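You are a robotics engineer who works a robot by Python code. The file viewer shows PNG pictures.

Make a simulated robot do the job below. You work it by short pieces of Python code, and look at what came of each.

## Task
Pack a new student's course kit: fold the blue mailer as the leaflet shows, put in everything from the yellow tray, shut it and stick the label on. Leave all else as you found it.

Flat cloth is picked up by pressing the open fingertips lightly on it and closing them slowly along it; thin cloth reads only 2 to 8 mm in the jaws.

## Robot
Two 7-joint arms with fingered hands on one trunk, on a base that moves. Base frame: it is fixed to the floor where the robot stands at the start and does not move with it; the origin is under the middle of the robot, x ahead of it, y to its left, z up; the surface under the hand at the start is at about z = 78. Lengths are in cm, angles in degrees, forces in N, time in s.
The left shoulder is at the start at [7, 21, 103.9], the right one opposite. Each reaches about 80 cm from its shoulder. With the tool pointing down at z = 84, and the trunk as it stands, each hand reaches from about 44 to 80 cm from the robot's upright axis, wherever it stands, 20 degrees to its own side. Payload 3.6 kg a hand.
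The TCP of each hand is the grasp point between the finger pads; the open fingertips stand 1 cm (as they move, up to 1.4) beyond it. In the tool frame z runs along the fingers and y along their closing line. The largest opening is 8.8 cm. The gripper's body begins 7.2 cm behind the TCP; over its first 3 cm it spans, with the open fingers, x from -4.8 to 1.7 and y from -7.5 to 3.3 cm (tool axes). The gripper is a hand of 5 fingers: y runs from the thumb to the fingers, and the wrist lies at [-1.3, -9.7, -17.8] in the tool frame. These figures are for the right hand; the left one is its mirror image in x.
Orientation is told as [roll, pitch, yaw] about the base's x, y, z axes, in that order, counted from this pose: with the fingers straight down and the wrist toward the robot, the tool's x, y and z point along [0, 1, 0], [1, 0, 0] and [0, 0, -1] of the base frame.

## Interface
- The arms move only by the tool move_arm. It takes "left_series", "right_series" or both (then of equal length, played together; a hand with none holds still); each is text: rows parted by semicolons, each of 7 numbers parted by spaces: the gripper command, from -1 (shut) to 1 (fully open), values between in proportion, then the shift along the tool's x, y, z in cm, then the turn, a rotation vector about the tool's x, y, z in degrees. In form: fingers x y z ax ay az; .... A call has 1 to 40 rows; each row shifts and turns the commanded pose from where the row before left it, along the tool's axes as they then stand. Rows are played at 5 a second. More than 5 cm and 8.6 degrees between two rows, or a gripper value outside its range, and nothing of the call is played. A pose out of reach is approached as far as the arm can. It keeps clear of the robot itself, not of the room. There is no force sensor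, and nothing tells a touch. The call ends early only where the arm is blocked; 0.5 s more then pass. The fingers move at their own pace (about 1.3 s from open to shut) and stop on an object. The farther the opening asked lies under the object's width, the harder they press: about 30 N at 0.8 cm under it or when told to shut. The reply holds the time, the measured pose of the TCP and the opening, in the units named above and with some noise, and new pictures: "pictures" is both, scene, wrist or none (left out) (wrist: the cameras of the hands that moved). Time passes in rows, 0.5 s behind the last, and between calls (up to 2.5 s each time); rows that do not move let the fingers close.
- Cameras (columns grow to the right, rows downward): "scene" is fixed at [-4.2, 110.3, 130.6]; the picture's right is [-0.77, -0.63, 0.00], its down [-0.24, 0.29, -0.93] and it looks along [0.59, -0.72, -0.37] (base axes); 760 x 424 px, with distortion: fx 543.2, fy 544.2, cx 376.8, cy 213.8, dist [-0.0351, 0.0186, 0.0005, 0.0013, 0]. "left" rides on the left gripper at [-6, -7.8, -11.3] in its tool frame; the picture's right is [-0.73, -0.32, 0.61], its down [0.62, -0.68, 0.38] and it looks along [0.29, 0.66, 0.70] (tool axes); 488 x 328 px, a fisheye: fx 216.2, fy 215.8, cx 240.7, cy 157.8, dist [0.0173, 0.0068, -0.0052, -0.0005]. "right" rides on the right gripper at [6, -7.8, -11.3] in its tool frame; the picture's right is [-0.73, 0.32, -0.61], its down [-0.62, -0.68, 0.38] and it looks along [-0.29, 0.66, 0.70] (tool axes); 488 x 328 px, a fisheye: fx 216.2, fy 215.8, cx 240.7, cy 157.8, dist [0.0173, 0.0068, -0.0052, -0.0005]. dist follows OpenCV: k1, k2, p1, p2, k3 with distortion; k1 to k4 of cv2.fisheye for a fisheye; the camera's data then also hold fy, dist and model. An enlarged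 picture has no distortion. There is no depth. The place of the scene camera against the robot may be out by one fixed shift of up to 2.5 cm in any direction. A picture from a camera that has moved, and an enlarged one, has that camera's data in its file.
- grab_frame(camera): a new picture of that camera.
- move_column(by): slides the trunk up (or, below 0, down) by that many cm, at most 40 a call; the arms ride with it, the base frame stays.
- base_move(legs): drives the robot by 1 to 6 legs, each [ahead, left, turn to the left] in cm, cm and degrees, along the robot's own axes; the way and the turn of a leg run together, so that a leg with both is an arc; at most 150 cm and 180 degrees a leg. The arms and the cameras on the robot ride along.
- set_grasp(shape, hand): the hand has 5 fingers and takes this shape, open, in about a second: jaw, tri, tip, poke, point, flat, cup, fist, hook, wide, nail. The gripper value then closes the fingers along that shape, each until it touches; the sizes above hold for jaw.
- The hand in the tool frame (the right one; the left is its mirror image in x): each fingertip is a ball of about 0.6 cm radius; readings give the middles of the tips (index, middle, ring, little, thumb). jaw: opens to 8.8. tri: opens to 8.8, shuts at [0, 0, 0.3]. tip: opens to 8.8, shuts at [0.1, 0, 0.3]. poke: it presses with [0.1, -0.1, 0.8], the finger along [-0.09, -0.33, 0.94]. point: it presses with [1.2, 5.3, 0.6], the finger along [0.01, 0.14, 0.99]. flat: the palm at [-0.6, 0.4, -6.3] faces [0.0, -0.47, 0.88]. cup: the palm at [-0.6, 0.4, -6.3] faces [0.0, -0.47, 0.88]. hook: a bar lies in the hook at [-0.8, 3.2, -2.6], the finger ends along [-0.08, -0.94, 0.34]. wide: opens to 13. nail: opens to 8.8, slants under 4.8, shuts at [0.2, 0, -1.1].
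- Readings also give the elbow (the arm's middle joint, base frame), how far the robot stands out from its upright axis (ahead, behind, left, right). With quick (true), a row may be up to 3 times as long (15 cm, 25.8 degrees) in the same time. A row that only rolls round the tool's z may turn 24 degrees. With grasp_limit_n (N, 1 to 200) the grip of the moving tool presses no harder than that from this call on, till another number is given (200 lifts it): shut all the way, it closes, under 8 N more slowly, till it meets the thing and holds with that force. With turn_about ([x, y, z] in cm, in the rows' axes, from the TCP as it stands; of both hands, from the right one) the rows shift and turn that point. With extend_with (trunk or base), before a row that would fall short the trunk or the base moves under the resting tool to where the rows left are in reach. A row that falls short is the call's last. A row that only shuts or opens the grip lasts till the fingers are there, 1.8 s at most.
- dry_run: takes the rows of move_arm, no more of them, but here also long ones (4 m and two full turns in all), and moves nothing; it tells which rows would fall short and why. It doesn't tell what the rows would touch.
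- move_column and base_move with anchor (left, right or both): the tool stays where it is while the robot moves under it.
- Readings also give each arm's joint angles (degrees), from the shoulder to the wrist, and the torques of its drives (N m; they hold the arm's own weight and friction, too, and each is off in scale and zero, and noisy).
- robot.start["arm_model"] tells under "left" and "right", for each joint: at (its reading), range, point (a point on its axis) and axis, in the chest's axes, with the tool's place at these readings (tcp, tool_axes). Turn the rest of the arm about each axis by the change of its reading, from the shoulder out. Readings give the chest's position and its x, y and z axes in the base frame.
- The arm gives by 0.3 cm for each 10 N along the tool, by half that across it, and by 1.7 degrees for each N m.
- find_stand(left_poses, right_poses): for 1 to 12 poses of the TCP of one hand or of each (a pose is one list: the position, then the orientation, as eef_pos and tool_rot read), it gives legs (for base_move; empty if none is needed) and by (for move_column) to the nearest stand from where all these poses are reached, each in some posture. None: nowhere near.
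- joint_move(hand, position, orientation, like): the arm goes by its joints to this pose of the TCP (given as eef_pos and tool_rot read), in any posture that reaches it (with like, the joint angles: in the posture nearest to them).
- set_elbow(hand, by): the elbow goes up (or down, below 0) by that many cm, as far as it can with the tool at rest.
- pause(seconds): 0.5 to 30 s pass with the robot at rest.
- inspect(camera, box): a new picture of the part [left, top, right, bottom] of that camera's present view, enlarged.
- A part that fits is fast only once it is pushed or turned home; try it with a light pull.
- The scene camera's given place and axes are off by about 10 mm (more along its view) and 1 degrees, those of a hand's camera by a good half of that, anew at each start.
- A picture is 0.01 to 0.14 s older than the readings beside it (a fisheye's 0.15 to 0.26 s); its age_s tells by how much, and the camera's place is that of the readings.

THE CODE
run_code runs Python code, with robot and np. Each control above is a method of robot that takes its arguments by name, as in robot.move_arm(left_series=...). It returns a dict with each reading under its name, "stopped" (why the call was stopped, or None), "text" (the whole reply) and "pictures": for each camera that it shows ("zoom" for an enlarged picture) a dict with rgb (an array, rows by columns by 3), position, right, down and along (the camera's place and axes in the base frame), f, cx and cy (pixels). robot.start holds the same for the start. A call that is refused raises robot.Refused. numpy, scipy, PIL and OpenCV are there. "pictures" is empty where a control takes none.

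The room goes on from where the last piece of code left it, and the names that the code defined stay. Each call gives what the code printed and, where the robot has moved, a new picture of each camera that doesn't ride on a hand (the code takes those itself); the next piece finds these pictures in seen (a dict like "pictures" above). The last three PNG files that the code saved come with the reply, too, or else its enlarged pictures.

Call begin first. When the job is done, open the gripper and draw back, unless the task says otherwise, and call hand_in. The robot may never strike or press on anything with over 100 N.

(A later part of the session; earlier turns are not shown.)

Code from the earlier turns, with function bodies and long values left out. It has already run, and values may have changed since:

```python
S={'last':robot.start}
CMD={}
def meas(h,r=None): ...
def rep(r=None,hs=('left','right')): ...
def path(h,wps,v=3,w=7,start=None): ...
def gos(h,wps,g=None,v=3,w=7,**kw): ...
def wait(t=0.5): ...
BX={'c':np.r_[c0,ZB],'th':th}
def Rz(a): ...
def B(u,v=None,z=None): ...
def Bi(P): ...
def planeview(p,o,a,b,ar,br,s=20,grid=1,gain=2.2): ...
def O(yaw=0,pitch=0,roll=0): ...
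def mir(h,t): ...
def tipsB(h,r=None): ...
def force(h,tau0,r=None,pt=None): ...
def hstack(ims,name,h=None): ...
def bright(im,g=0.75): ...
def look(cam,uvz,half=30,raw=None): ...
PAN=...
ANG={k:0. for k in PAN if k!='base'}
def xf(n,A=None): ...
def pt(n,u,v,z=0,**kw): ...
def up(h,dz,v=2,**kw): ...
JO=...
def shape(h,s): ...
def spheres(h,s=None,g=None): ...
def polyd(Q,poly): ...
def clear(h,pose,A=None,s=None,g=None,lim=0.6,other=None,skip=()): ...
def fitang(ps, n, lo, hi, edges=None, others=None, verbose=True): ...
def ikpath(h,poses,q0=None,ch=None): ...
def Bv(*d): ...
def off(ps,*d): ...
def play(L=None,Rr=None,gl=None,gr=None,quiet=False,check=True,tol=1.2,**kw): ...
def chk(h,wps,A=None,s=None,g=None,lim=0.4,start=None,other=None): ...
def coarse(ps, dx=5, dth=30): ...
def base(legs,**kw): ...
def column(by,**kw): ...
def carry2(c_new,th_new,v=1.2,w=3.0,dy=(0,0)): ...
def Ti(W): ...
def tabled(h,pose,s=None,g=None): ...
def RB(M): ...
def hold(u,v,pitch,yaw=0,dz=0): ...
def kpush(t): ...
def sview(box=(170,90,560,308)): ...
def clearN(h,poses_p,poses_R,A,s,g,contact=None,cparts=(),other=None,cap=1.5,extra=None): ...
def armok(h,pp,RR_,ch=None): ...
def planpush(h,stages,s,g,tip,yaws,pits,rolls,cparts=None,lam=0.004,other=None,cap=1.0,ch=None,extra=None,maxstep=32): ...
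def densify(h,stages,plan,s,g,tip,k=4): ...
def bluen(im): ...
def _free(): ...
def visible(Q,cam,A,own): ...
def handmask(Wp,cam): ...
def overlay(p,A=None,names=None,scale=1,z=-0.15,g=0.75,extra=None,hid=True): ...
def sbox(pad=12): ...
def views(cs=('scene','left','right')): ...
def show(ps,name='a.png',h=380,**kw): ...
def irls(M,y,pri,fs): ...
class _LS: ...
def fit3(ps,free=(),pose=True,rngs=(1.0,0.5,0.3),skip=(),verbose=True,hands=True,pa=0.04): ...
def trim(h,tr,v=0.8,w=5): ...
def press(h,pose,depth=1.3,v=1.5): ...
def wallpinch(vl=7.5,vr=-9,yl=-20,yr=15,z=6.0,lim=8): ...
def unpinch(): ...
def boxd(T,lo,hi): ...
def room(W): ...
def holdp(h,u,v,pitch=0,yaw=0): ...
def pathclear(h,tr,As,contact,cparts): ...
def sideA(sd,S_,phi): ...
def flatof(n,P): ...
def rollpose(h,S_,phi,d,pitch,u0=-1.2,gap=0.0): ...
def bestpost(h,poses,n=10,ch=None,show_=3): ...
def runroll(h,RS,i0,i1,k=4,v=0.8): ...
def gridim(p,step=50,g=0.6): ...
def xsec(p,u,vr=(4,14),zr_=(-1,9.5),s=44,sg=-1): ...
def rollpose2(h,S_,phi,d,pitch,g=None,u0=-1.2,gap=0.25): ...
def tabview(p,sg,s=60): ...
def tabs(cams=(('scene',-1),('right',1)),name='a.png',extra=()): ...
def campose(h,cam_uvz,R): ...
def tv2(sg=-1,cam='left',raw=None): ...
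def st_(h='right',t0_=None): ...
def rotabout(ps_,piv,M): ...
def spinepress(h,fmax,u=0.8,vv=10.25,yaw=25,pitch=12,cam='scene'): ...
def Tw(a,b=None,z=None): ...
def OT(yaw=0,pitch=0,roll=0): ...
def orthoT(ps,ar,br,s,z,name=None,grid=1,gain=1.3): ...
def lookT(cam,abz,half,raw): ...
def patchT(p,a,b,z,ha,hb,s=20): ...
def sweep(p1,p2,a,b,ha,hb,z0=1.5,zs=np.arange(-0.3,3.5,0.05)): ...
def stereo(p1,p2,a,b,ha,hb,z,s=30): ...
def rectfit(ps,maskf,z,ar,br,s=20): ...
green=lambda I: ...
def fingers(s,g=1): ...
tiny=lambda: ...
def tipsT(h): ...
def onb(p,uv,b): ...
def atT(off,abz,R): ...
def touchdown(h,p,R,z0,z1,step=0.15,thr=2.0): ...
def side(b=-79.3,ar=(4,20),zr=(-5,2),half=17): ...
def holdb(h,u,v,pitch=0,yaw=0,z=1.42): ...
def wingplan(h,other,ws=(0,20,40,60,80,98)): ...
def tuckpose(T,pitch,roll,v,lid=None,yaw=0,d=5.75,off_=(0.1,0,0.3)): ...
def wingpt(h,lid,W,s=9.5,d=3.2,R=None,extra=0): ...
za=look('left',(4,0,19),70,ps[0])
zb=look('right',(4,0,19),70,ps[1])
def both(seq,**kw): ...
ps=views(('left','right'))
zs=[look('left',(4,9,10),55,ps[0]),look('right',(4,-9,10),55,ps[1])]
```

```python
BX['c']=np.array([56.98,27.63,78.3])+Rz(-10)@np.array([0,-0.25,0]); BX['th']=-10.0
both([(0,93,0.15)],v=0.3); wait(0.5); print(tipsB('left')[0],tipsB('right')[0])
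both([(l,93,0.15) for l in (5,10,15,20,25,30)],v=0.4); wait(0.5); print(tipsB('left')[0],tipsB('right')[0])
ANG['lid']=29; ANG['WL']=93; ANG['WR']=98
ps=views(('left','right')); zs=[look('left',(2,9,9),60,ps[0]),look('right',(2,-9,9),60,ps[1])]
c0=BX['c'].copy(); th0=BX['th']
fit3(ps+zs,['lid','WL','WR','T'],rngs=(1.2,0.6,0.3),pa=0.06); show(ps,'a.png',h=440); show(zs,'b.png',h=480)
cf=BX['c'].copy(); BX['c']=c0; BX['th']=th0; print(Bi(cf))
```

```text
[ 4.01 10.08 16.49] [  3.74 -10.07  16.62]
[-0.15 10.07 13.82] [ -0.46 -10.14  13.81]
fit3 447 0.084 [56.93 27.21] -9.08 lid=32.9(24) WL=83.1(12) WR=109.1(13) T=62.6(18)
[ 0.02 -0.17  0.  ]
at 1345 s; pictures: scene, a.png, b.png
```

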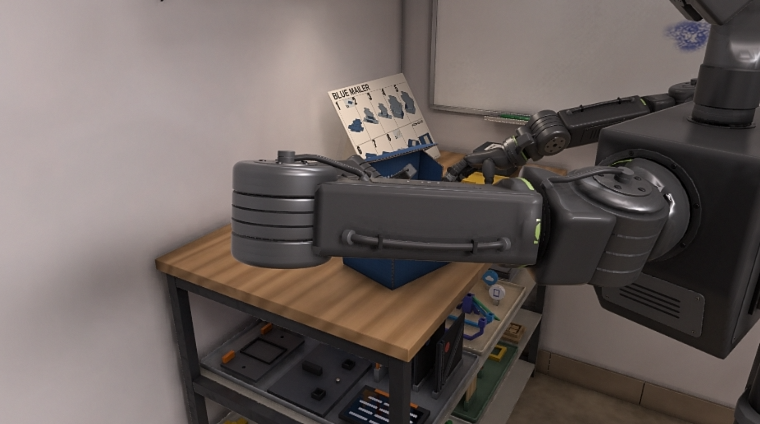

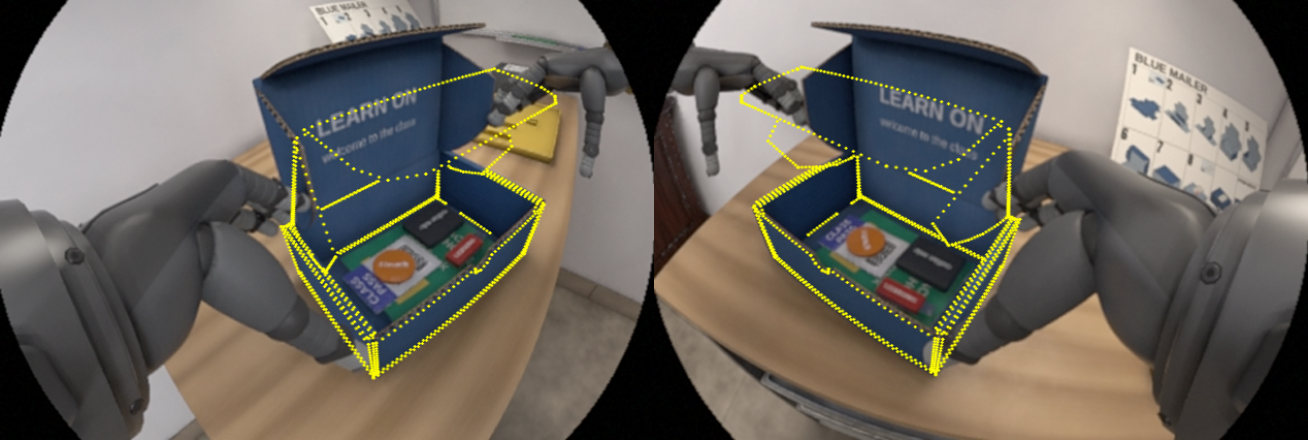

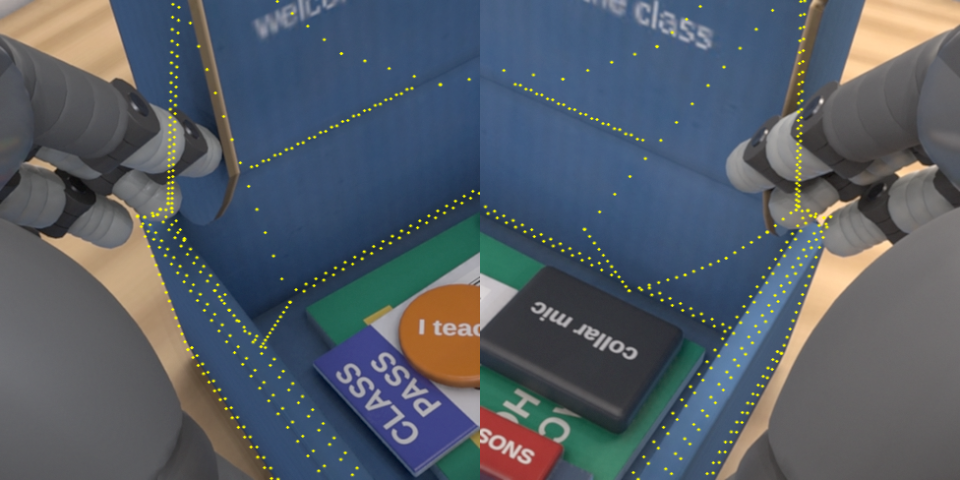

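```python
ANG['lid']=3; ANG['WL']=93; ANG['WR']=80; ANG['T']=72
fitang(ps,'lid',-5,25,others=['T']); fitang(ps,'WL',60,110); fitang(ps,'WR',55,110)
fit3(ps+zs,['lid','WL','WR'],rngs=(0.8,0.5,0.3),pa=0.06); show(ps,'a.png',h=440)
za=look('left',(6,-9.7,8),22,ps[0]); zb=look('right',(6,9.7,8),22,ps[1]); zc=look('left',(1,-10.5,14),30,ps[0])
hstack([bright(z_['rgb'],0.65) for z_ in (za,zb,zc)],'b.png')
print(tipsB('left'),tipsB('right'))
```

```text
lid 3.0 score 1.68
WL 79.5 score 1.21
WR 84.0 score 1.28
fit3 550 0.072 [56.9  27.07] -8.89 lid=4.2(36) WL=89.5(49) WR=86.4(30)
[[ 0.03 10.39 13.82]
 [ 0.28 11.52 12.95]
 [ 0.74 12.87 12.55]
 [ 0.62 14.81 13.13]
 [-9.6  12.69 11.87]] [[ -0.67  -9.81  13.81]
 [ -0.23 -10.82  13.02]
 [  0.   -12.17  12.53]
 [  0.06 -14.18  13.18]
 [-10.25 -11.75  11.96]]
at 1348 s; pictures: a.png, b.png
```

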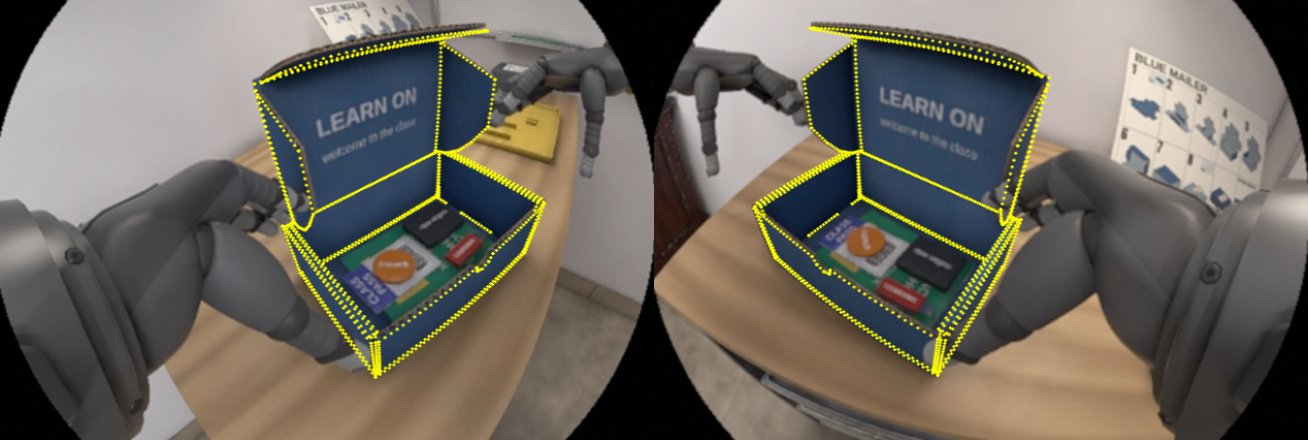

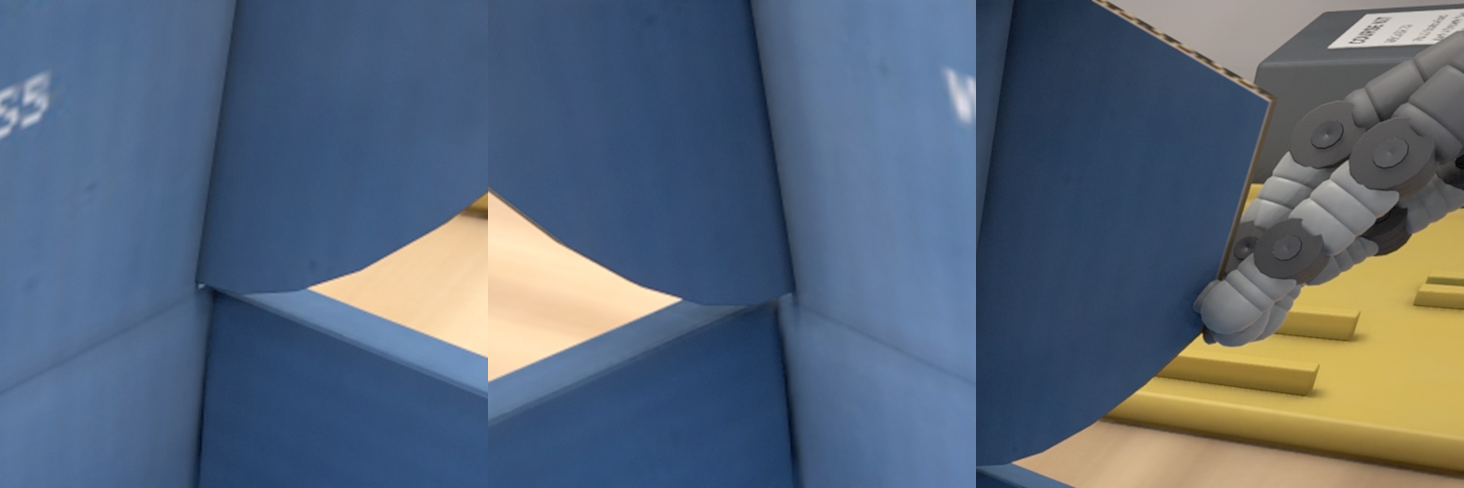

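```python
Uv=Rz(BX['th'])@np.array([1.,0,0]); Vv=Rz(BX['th'])@np.array([0,1.,0]); Zv=np.array([0,0,1.])
a=planeview(za,B(7.0,0,0),-Vv,-Zv,(8,12),(-9.5,-5.5),s=120,gain=2.2); b=planeview(zb,B(7.0,0,0),-Vv,-Zv,(-12,-8),(-9.5,-5.5),s=120,gain=2.2)
hstack([b,a],'a.png')
play(L=path('left',[off(CMD['left'],-0.5,2.5,0)],v=0.5),Rr=path('right',[off(CMD['right'],-1.6,-0.6,0),off(CMD['right'],-2.5,-2.5,0)],v=0.5),quiet=True)
play(L=path('left',[off(CMD['left'],2,3,3)],v=1.5),Rr=path('right',[off(CMD['right'],2,-3.5,3)],v=1.5),quiet=True); wait(0.5)
ANG['lid']=2; ANG['WL']=73; ANG['WR']=75
ps=views(('left','right')); zs=[look('left',(3,3,13),85,ps[0]),look('right',(3,-3,13),85,ps[1])]
fit3(ps+zs,['lid','WL','WR'],rngs=(0.8,0.5,0.3),pa=0.06); show(ps,'b.png',h=440)
```

```text
fit3 1132 0.101 [56.95 27.3 ] -8.96 lid=4.0(228) WL=65.9(70) WR=76.4(90)
at 1355 s; pictures: scene, a.png, b.png
```

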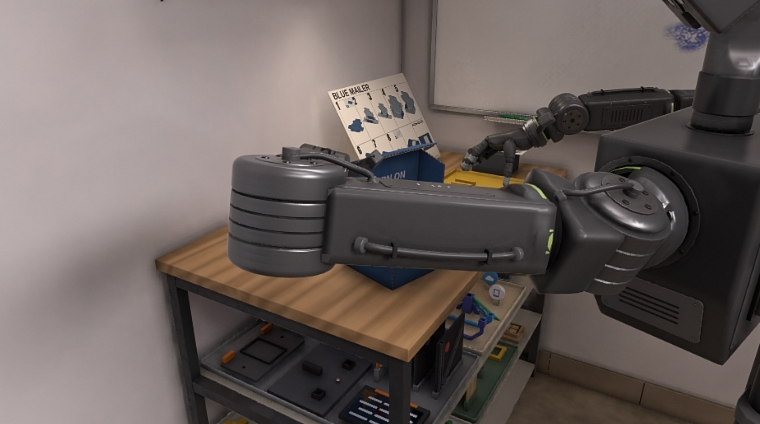

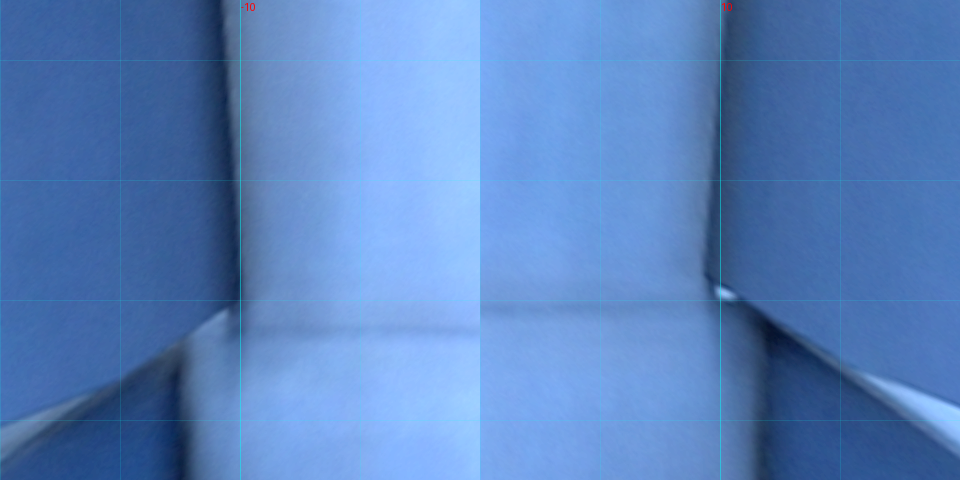

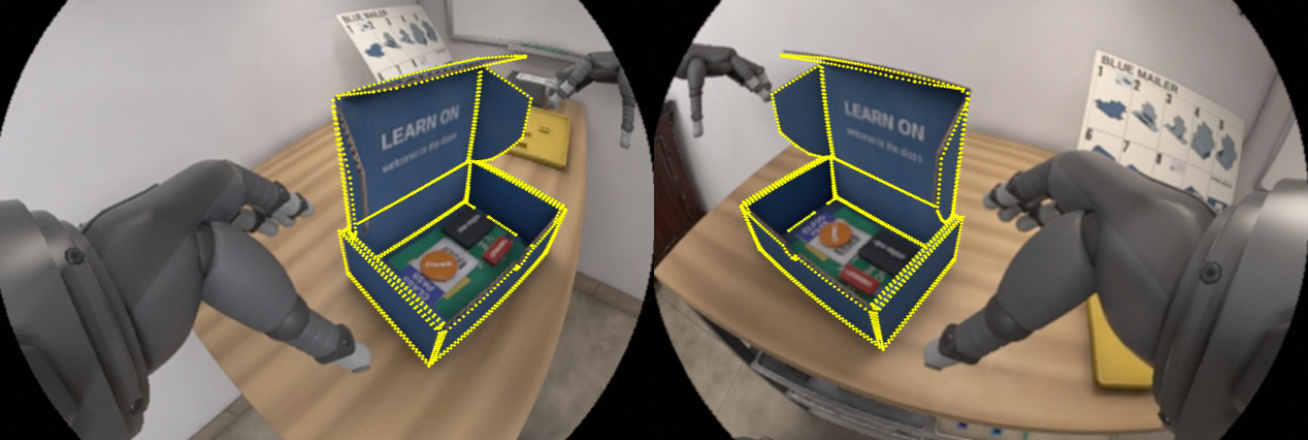

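```python
ANG['WL']=74; ANG['lid']=3.5
BX['c']=np.array([56.92,27.15,78.3]); BX['th']=-8.95
SD={'s':10.3,'d':2.2}
def both(seq,**kw):
    L=[wingpt('left',*a[:2],extra=a[2],**SD)[0] for a in seq]; Rr=[wingpt('right',*a[:2],extra=a[2],**SD)[0] for a in seq]
    v=kw.pop('v',0.5)
    tl=path('left',L,v=v,w=4); tr_=path('right',Rr,v=v,w=4)
    n=max(len(tl),len(tr_))
    if len(tl)!=len(tr_):
        tl=[tl[min(len(tl)-1,int(round((i+1)*len(tl)/n))-1)] for i in range(n)]; tr_=[tr_[min(len(tr_)-1,int(round((i+1)*len(tr_)/n))-1)] for i in range(n)]
    return play(L=tl,Rr=tr_,quiet=True,**kw)
def FB(h,tau): 
    P,R=meas(h); return Rz(-BX['th'])@force(h,tau,pt=P+R@np.array(S['last'][h+'_fingertips'][0]))
def taus(n=2):
    rs=[wait(0.5) for _ in range(n)]; return [np.mean([r[h+'_joint torques'] for r in rs],0) for h in ('left','right')]
both([(3.5,74,-3)],v=2); both([(3.5,74,-0.35)],v=0.5); tl0,tr0=taus()
for W,e in ((85,0),(93,0.05)):
    both([(3.5,W,e)],v=0.3); wait(0.5); print(W,FB('left',tl0).round(1),FB('right',tr0).round(1),tipsB('left')[0],tipsB('right')[0])
ANG['WL']=ANG['WR']=92
ps=views(('left','right')); zs=[look('left',(4,9,11),55,ps[0]),look('right',(4,-9,11),55,ps[1])]
fit3(ps+zs,['lid','WL','WR'],rngs=(0.8,0.5,0.3),pa=0.06,pose=False); show(ps,'a.png',h=440); show(zs,'b.png',h=480)
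```

```text
85 [ 0.2  1.2 -0.6] [ 0.7 -1.8 -0.5] [ 4.64 10.61 17.47] [  4.48 -10.59  17.2 ]
93 [-0.6  4.2  1.3] [-0.8 -4.2  1.4] [ 4.58 10.45 17.39] [  4.18 -10.21  17.19]
fit3 482 0.094 [56.92 27.15] -8.95 lid=2.4(101) WL=85.5(38) WR=102.4(63)
at 1367 s; pictures: scene, a.png, b.png
```

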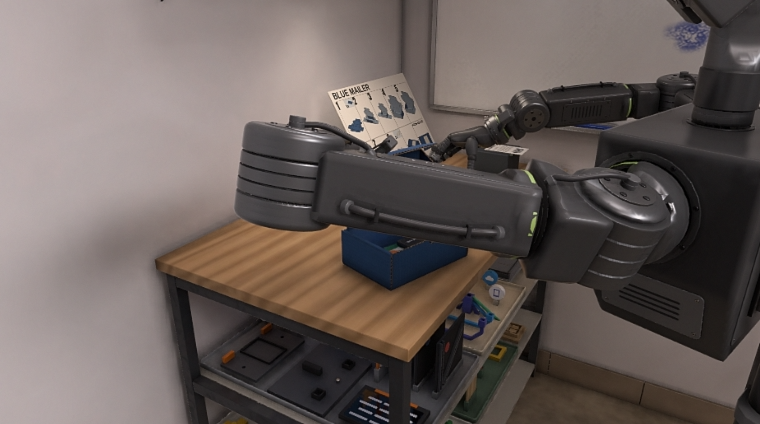

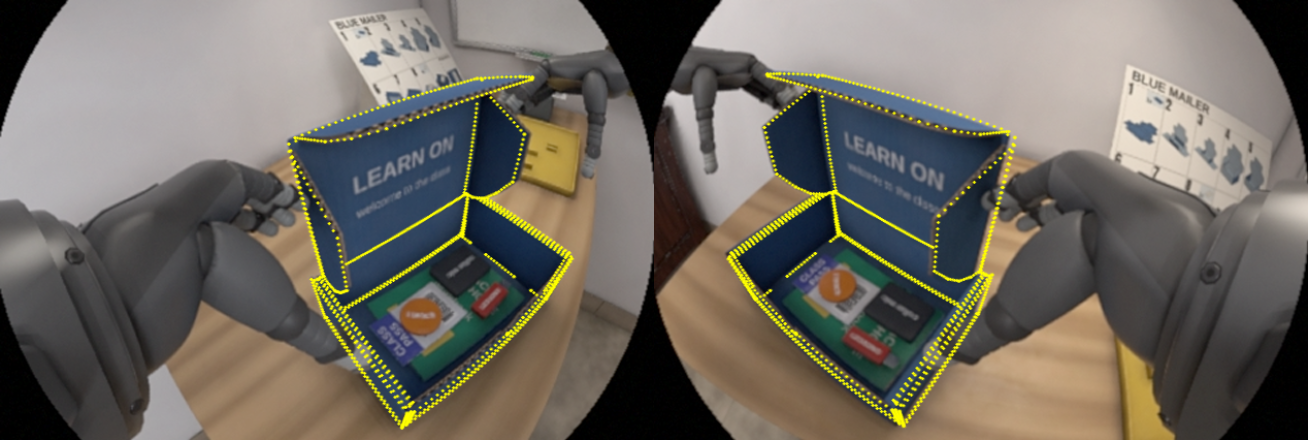

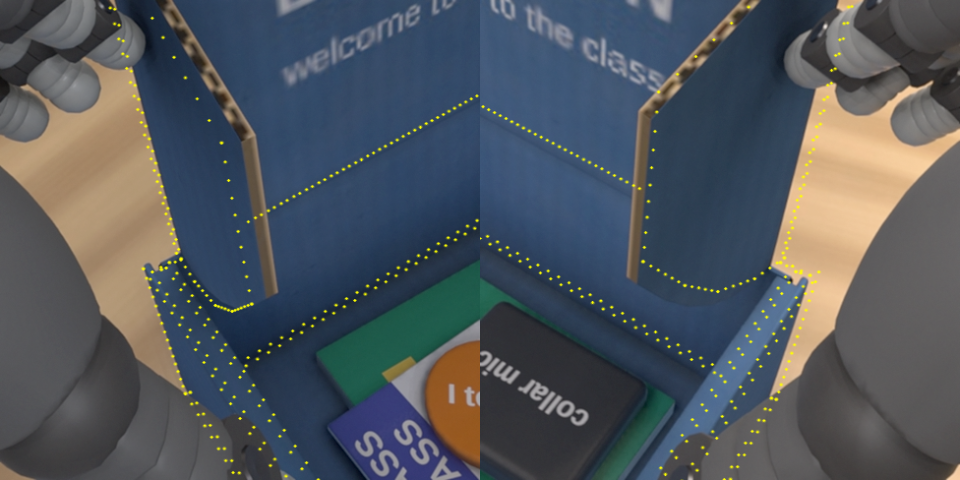

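```python
BX['c']=BX['c']+Rz(BX['th'])@np.array([0,-0.12,0])
both([(3.5,93,0.15)],v=0.3); wait(0.5); print(FB('left',tl0).round(1),FB('right',tr0).round(1),tipsB('left')[0],tipsB('right')[0])
def lidfit(l0,name='a.png'):
    global ps,zs
    ps=views(('left','right')); zs=[look('left',(3,9,10),55,ps[0]),look('right',(3,-9,10),55,ps[1])]
    fitang(ps,'lid',max(-3,l0-30),l0+8,others=['T'])
    c0=BX['c'].copy(); th0=BX['th']
    fit3(ps+zs,['lid','WL','WR'],rngs=(0.8,0.5,0.3),pa=0.06); show(ps,name,h=440); show(zs,'b.png',h=440)
    cf=BX['c'].copy(); tf=BX['th']; BX['c']=c0; BX['th']=th0; print('box shift',Bi(cf)[:2],round(tf-th0,2))
both([(l,93,0.15) for l in (7,11,15)],v=0.3); wait(0.5); print(FB('left',tl0).round(1),FB('right',tr0).round(1),tipsB('left')[0],tipsB('right')[0])
ANG['WL']=94; ANG['WR']=102
lidfit(15)
```

```text
[1.2 1.8 0.1] [ 0.1 -2.9 -0.6] [ 3.75 10.32 17.04] [ 4.34 -9.9  17.17]
[1.2 1.5 0.2] [-0.8 -2.7  1.6] [ 1.64 10.08 16.16] [ 2.42 -9.86 16.67]
lid 8.5 score 1.94
fit3 603 0.066 [56.57 27.15] -7.34 lid=7.8(121) WL=97.7(82) WR=99.7(80)
box shift [-0.34  0.06] 1.61
at 1372 s; pictures: scene, a.png, b.png
```

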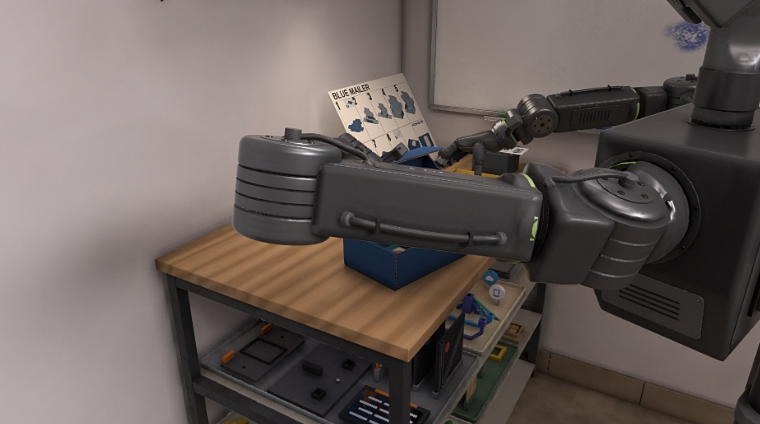

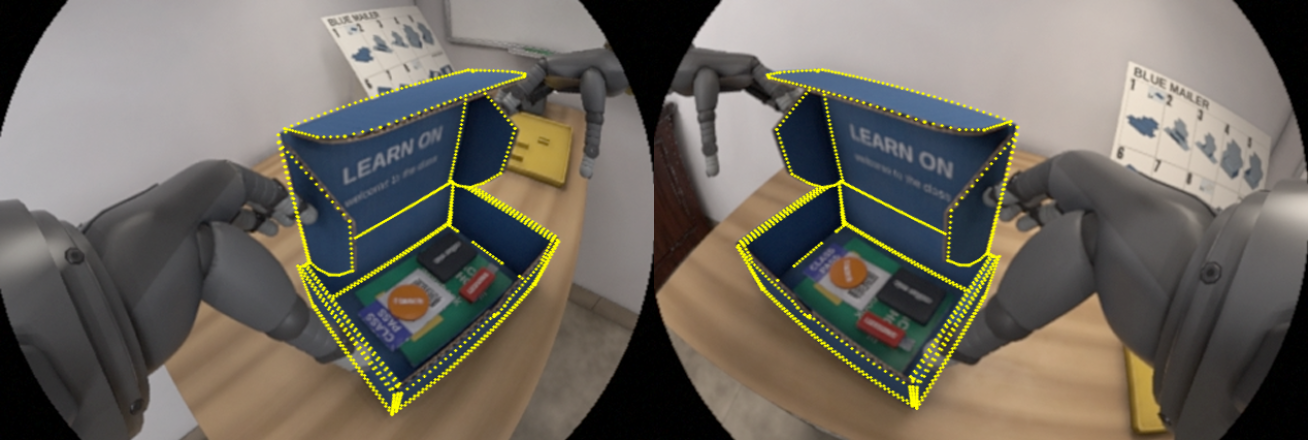

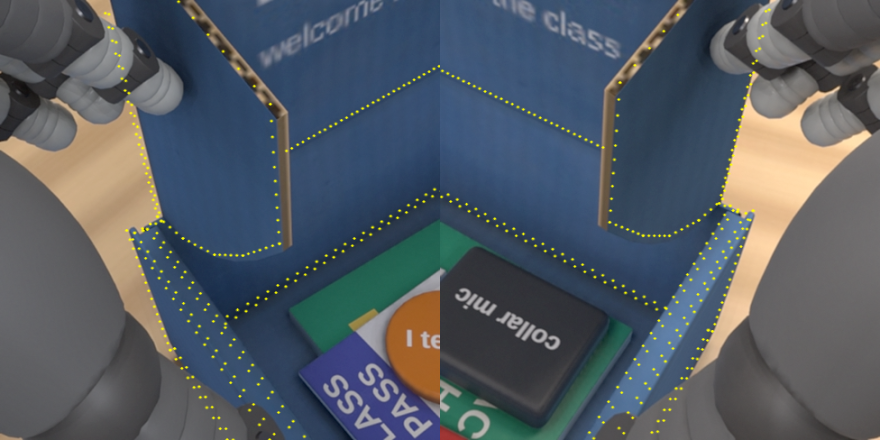

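```python
BX['c']=np.array([56.57,27.15,78.3]); BX['th']=-7.5; ANG['lid']=6
play(L=path('left',[off(CMD['left'],0,2.2,0)],v=0.6),Rr=path('right',[off(CMD['right'],0,-2.2,0)],v=0.6),quiet=True); wait(0.5)
ANG['WL']=74; ANG['WR']=77
ps=views(('left','right')); zs=[look('left',(3,3,12),80,ps[0]),look('right',(3,-3,12),80,ps[1])]
fit3(ps+zs,['lid','WL','WR'],rngs=(0.8,0.5,0.3),pa=0.06)
SD={'s':8.2,'d':4.7}; l=ANG['lid']
def wingpt(h,lid,W,s=9.5,d=3.2,R=None,extra=0):
    sg=1 if h=='left' else -1; n='WL' if h=='left' else 'WR'; A={**ANG,'lid':lid,'WL':W,'WR':W}
    Rn,t=xf(n,A); c=Rn@np.array([14.45+s,sg*(9.7+d),-0.9])+t; c[1]-=sg*extra
    R=O(-sg*10,-15,-sg*40) if R is None else R
    return (B(c)-R@mir(h,JO[0][2]),R),A
for W in (74,95,120):
    pL,A=wingpt('left',l,W,**SD); pR,_=wingpt('right',l,W,**SD)
    print(W,clear('left',pL,A,'jaw',1,lim=0.9,other=pR),ikpath('left',path('left',[pL]))[-1][:2])
both([(l,72,-0.9)],v=1); both([(l,W,0) for W in (75,85,95,105,116)],v=0.35); wait(0.5); print(tipsB('left')[0],tipsB('right')[0])
ANG['WL']=ANG['WR']=116
ps=views(('left','right')); zs=[look('left',(3,7,12),60,ps[0]),look('right',(3,-7,12),60,ps[1])]
fit3(ps+zs,['lid','WL','WR'],rngs=(1.0,0.5,0.3),pa=0.06); show(ps,'a.png',h=440); show(zs,'b.png',h=440)
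```

```text
fit3 665 0.078 [56.59 27.08] -7.54 lid=3.0(162) WL=71.7(48) WR=80.3(49)
74 WL/idx2:0.5 WL/idx3:-0.0 | other 22.2 idx3-idx3 | zmin 12.0 thb3 (np.float64(7.379599099546697e-14), np.float64(29.31337455898253))
95 WL/idx2:0.7 WL/idx3:-0.0 WL/mid3:0.9 | other 18.9 idx3-idx3 | zmin 12.0 thb3 (np.float64(3.2486002623933954e-14), np.float64(27.95495002871047))
120 WL/idx2:0.7 WL/idx3:-0.0 WL/mid2:0.8 WL/mid3:0.5 | other 14.8 idx3-idx3 | zmin 12.0 thb3 (np.float64(1.0645494641691855e-15), np.float64(28.504316979420025))
[ 1.56  8.29 14.85] [ 1.51 -8.27 14.82]
fit3 522 0.06 [56.64 27.07] -7.69 lid=2.5(33) WL=115.3(77) WR=116.9(73)
at 1383 s; pictures: scene, a.png, b.png
```

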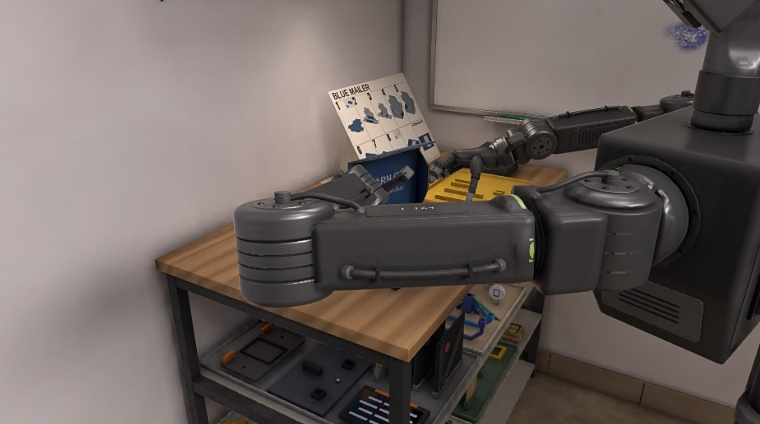

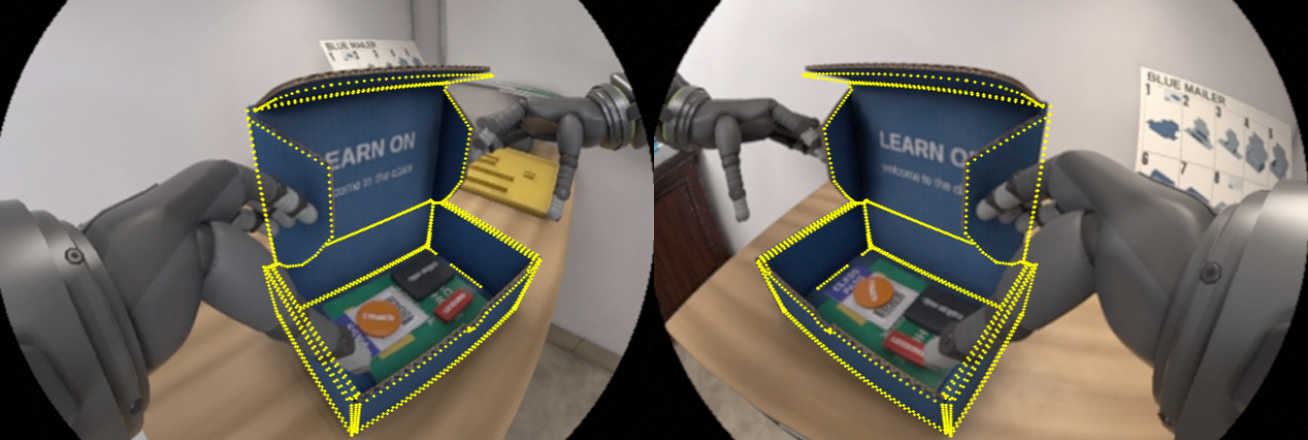

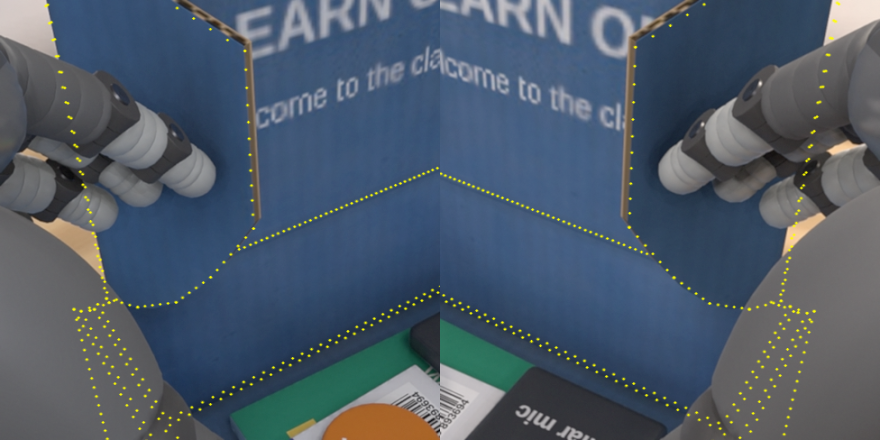

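```python
both([(l,W,0) for W in (105,95,85,75)],v=0.4); both([(l,75,-1.5)],v=0.8); wait(0.5)
ANG['WL']=ANG['WR']=86
ps=views(('left','right')); zs=[look('left',(3,9,12),55,ps[0]),look('right',(3,-9,12),55,ps[1]),look('left',(3,-9,12),35,ps[0]),look('right',(3,9,12),35,ps[1])]
fit3(ps+zs,['lid','WL','WR'],rngs=(1.0,0.5,0.3),pa=0.06); show(ps,'a.png',h=440); show(zs[:2],'b.png',h=480)
```

```text
fit3 830 0.072 [56.56 26.95] -7.77 lid=0.2(86) WL=85.3(140) WR=88.8(125)
at 1391 s; pictures: scene, a.png, b.png
```

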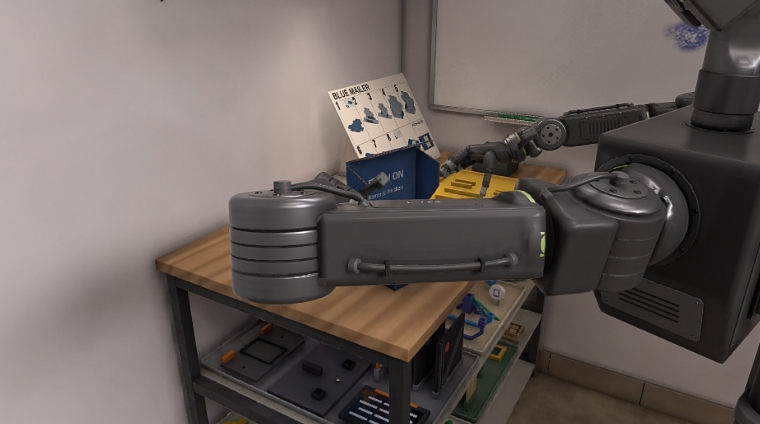

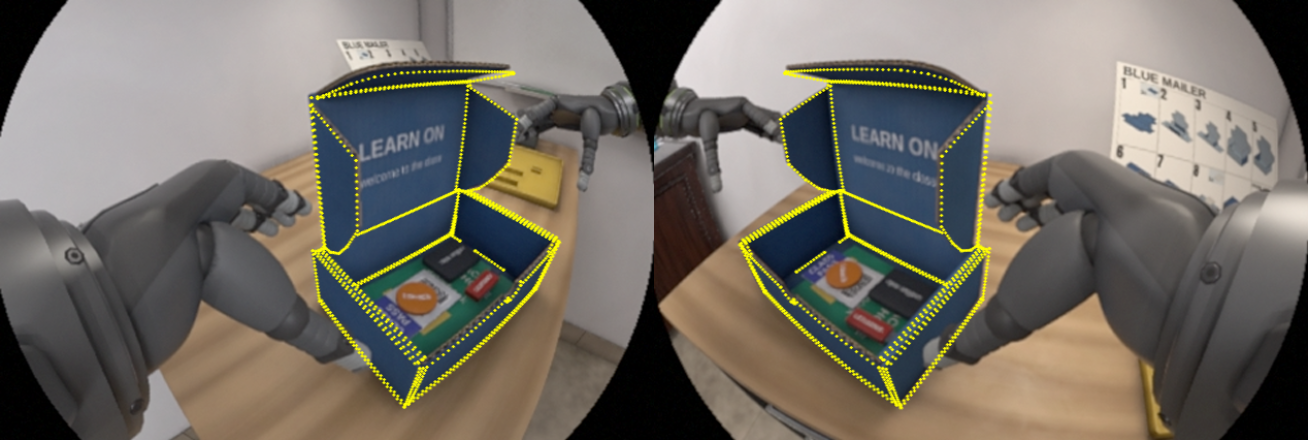

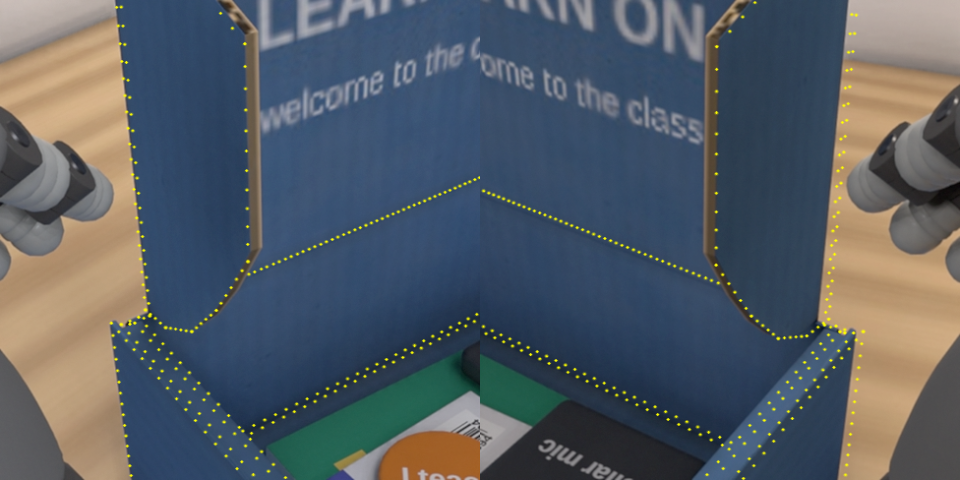

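```python
def cradle(lid,T,g=-0.5,v=-2,pitch=0,du=-0.45,yaw=6):
    A={**ANG,'lid':lid,'T':T}; C=pt('lid',28.3,v,-0.15,lid=lid); R=O(yaw,pitch,0)
    P,r,nm=spheres('right','jaw',g); lo,hi=-3,4
    for _ in range(14):
        z=(lo+hi)/2; p=B(C+[du,0,z]); Q=Bi(p+P@R.T); dd=[]
        for n in ('lid','T'):
            Rn,t=xf(n,A); L=(Q-t)@Rn; d=polyd(L,PAN[n][2])-r; dd.append(d)
        dd=np.array(dd)
        if dd.min()<0: lo=z
        else: hi=z
    i,j=np.unravel_index(dd.argmin(),dd.shape)
    return (B(C+[du,0,hi]),R),(('lid','T')[i],str(nm[j]),round(hi,2))
plan=[(0,72,-0.45),(3,84,-0.45),(10,84,-0.4),(20,82,-0.3),(30,80,-0.2),(40,78,-0.1),(50,75,0),(60,72,0.2),(68,72,0.3)]
CR=[]
for l,T,du in plan:
    ps_,info=cradle(l,T,du=du,pitch=-l*0.15); CR.append(ps_); print(l,info,Bi(ps_[0]).round(1))
o=ikpath('right',path('right',[off(CR[0],0,-14,5),off(CR[0],0,0,3)]+CR)); print(max(e for e,_,_ in o),min(m for _,m,_ in o))
shape('right','jaw')
w=[(B(-1,-18,25),O(10,-8,25)),off(CR[0],0,-6,4),off(CR[0],0,0,1.5)]
chk('right',w,g=-0.5); tiny()
```

```text
0 ('T', 'thb3', 1.74) [ 6.5 -2.  22.7]
3 ('T', 'thb3', 1.11) [ 5.8 -2.  22.1]
10 ('T', 'thb3', 0.88) [ 4.2 -2.  21.6]
20 ('T', 'thb3', 0.66) [ 1.9 -2.  20.8]
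30 ('T', 'thb3', 0.46) [-0.1 -2.  19.5]
40 ('T', 'thb3', 0.29) [-2. -2. 18.]
50 ('T', 'thb3', 0.18) [-3.6 -2.  16.1]
60 ('T', 'thb3', 0.16) [-4.8 -2.  14.1]
68 ('T', 'thb3', 0.05) [-5.5 -2.  12.3]
5.852804879968739e-14 13.818451523215373
chk right {} other (16.8, 'thb3', 'idx3') z (13.0, 'ring3')
at 1394 s; pictures: scene, t.png
```

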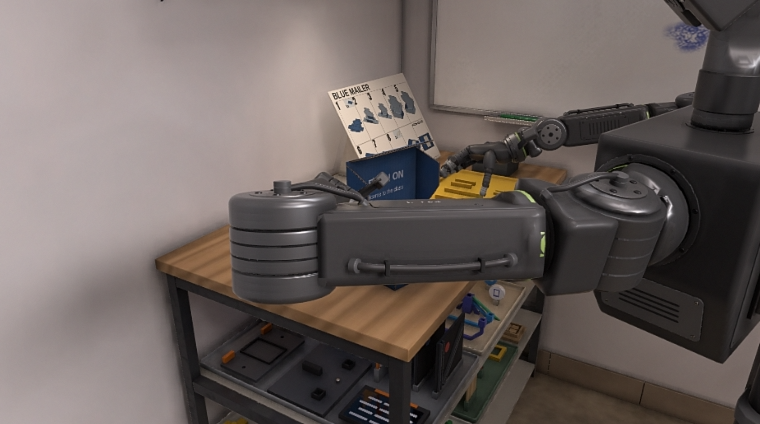

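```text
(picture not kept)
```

```python
gos('right',w,g=-0.5,quiet=True)
gos('right',CR[:3],v=0.4,quiet=True); wait(0.5)
def lidfit(l0,free=('lid','T','WL','WR'),lo=25,name='a.png',keep=True):
    global ps,zs
    ps=views(('left','right')); zs=[look('left',(3,9,9),55,ps[0]),look('left',(3,-9,9),35,ps[0])]
    ANG['lid']=l0; fitang(ps[:1],'lid',max(-3,l0-lo),l0+10,others=['WL'])
    fit3(ps+zs,list(free),rngs=(1.2,0.6,0.3),pa=0.06); show(ps,name,h=440); show(zs,'b.png',h=440)
ANG['T']=82; lidfit(10)
```

```text
lid 8.5 score 1.9
fit3 661 0.074 [56.59 27.05] -7.58 lid=9.6(102) T=85.6(115) WL=86.3(77) WR=86.8(44)
at 1403 s; pictures: scene, a.png, b.png
```

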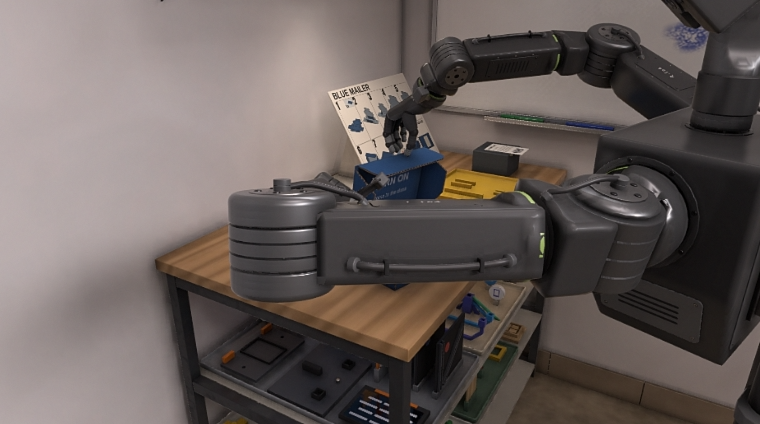

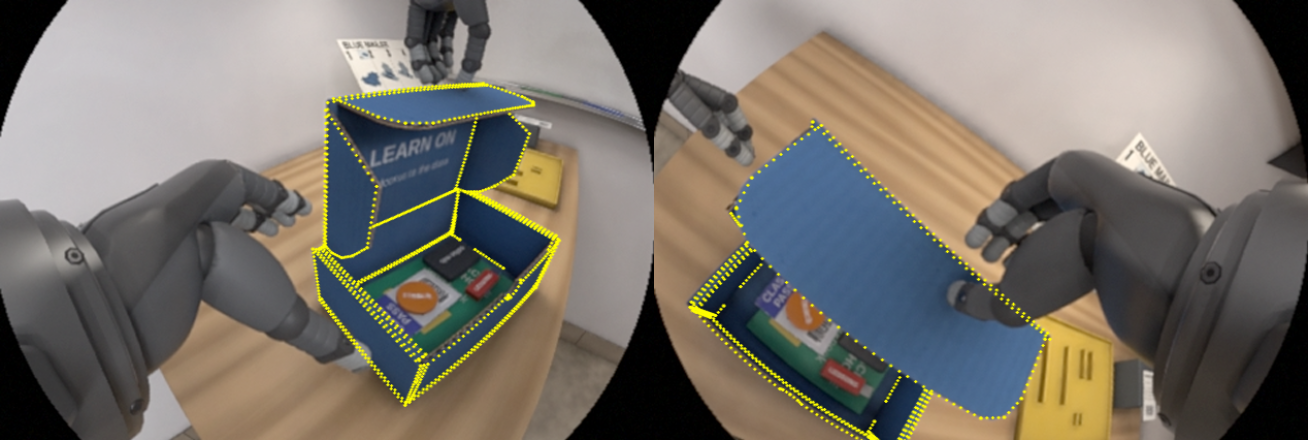

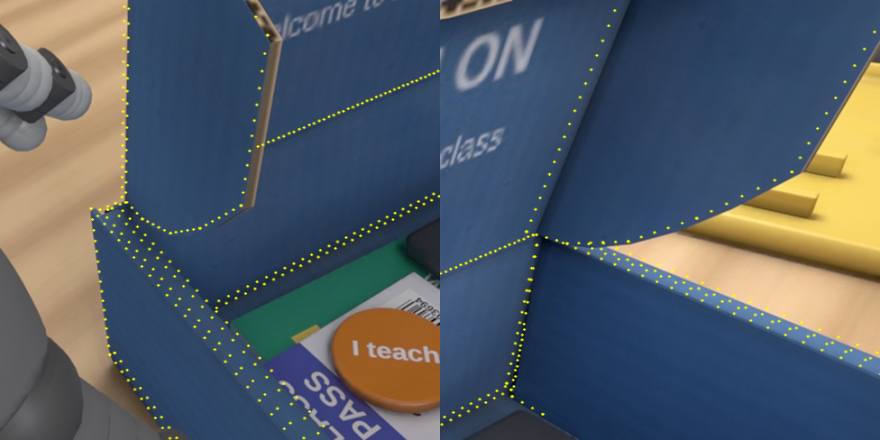

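```python
gos('right',CR[3:4],v=0.4,quiet=True); wait(0.5)
ANG['T']=84; lidfit(20,name='c.png')
if ANG['lid']>15:
    gos('right',CR[4:5],v=0.4,quiet=True); wait(0.5)
    ANG['T']=82; lidfit(30)
```

```text
lid 19.0 score 2.1
fit3 698 0.072 [56.61 27.04] -7.45 lid=19.5(102) T=84.8(171) WL=86.4(77) WR=89.2(34)
lid 28.5 score 2.07
fit3 664 0.067 [56.62 27.03] -7.35 lid=29.4(78) T=84.6(171) WL=86.2(77) WR=89.4(20)
at 1407 s; pictures: scene, c.png, a.png, b.png
```

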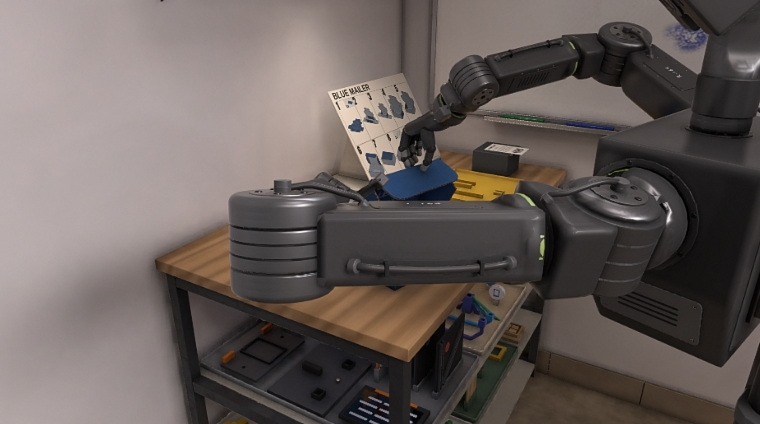

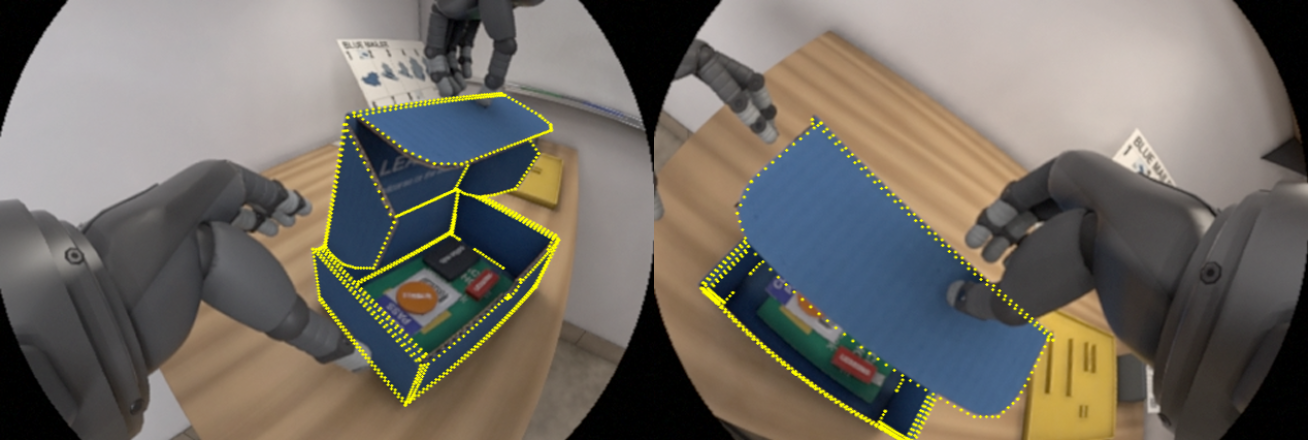

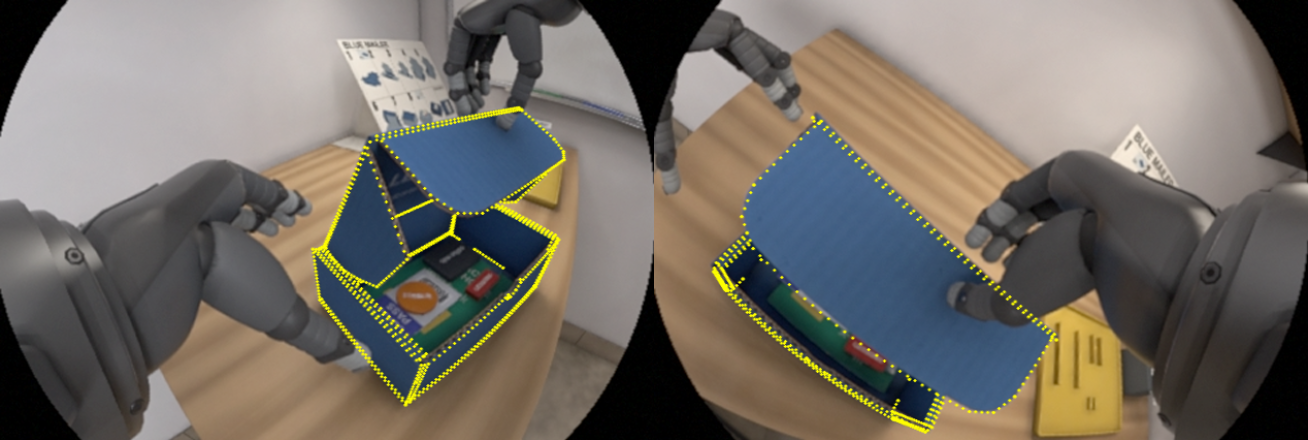

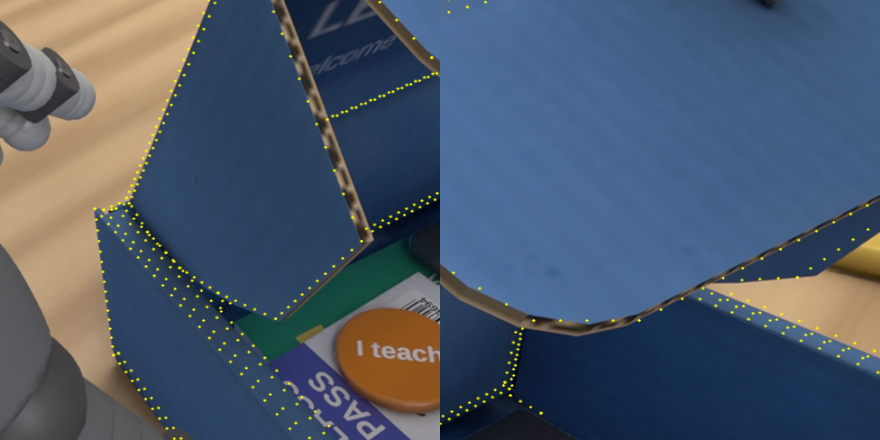

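```python
plan2=[(38,83,-0.15),(46,81,-0.1)]
C2=[cradle(l,T,du=du,pitch=-l*0.15)[0] for l,T,du in plan2]
gos('right',C2,v=0.4,quiet=True); wait(0.5); rep(hs=('right',))
ANG['T']=83; lidfit(46)
```

```text
R [53.22 25.43 95.11] [ 0.  -6.4 -1.2] w 2.13 err [-0.11 -0.01  0.12] [0.  0.5 0.1] q [ 114   28 -110  111   62  -65   85]
lid 44.5 score 1.83
fit3 556 0.056 [56.68 27.04] -7.26 lid=45.2(0) T=83.4(201) WL=89.1(106) WR=89.4(1)
at 1410 s; pictures: scene, a.png, b.png
```

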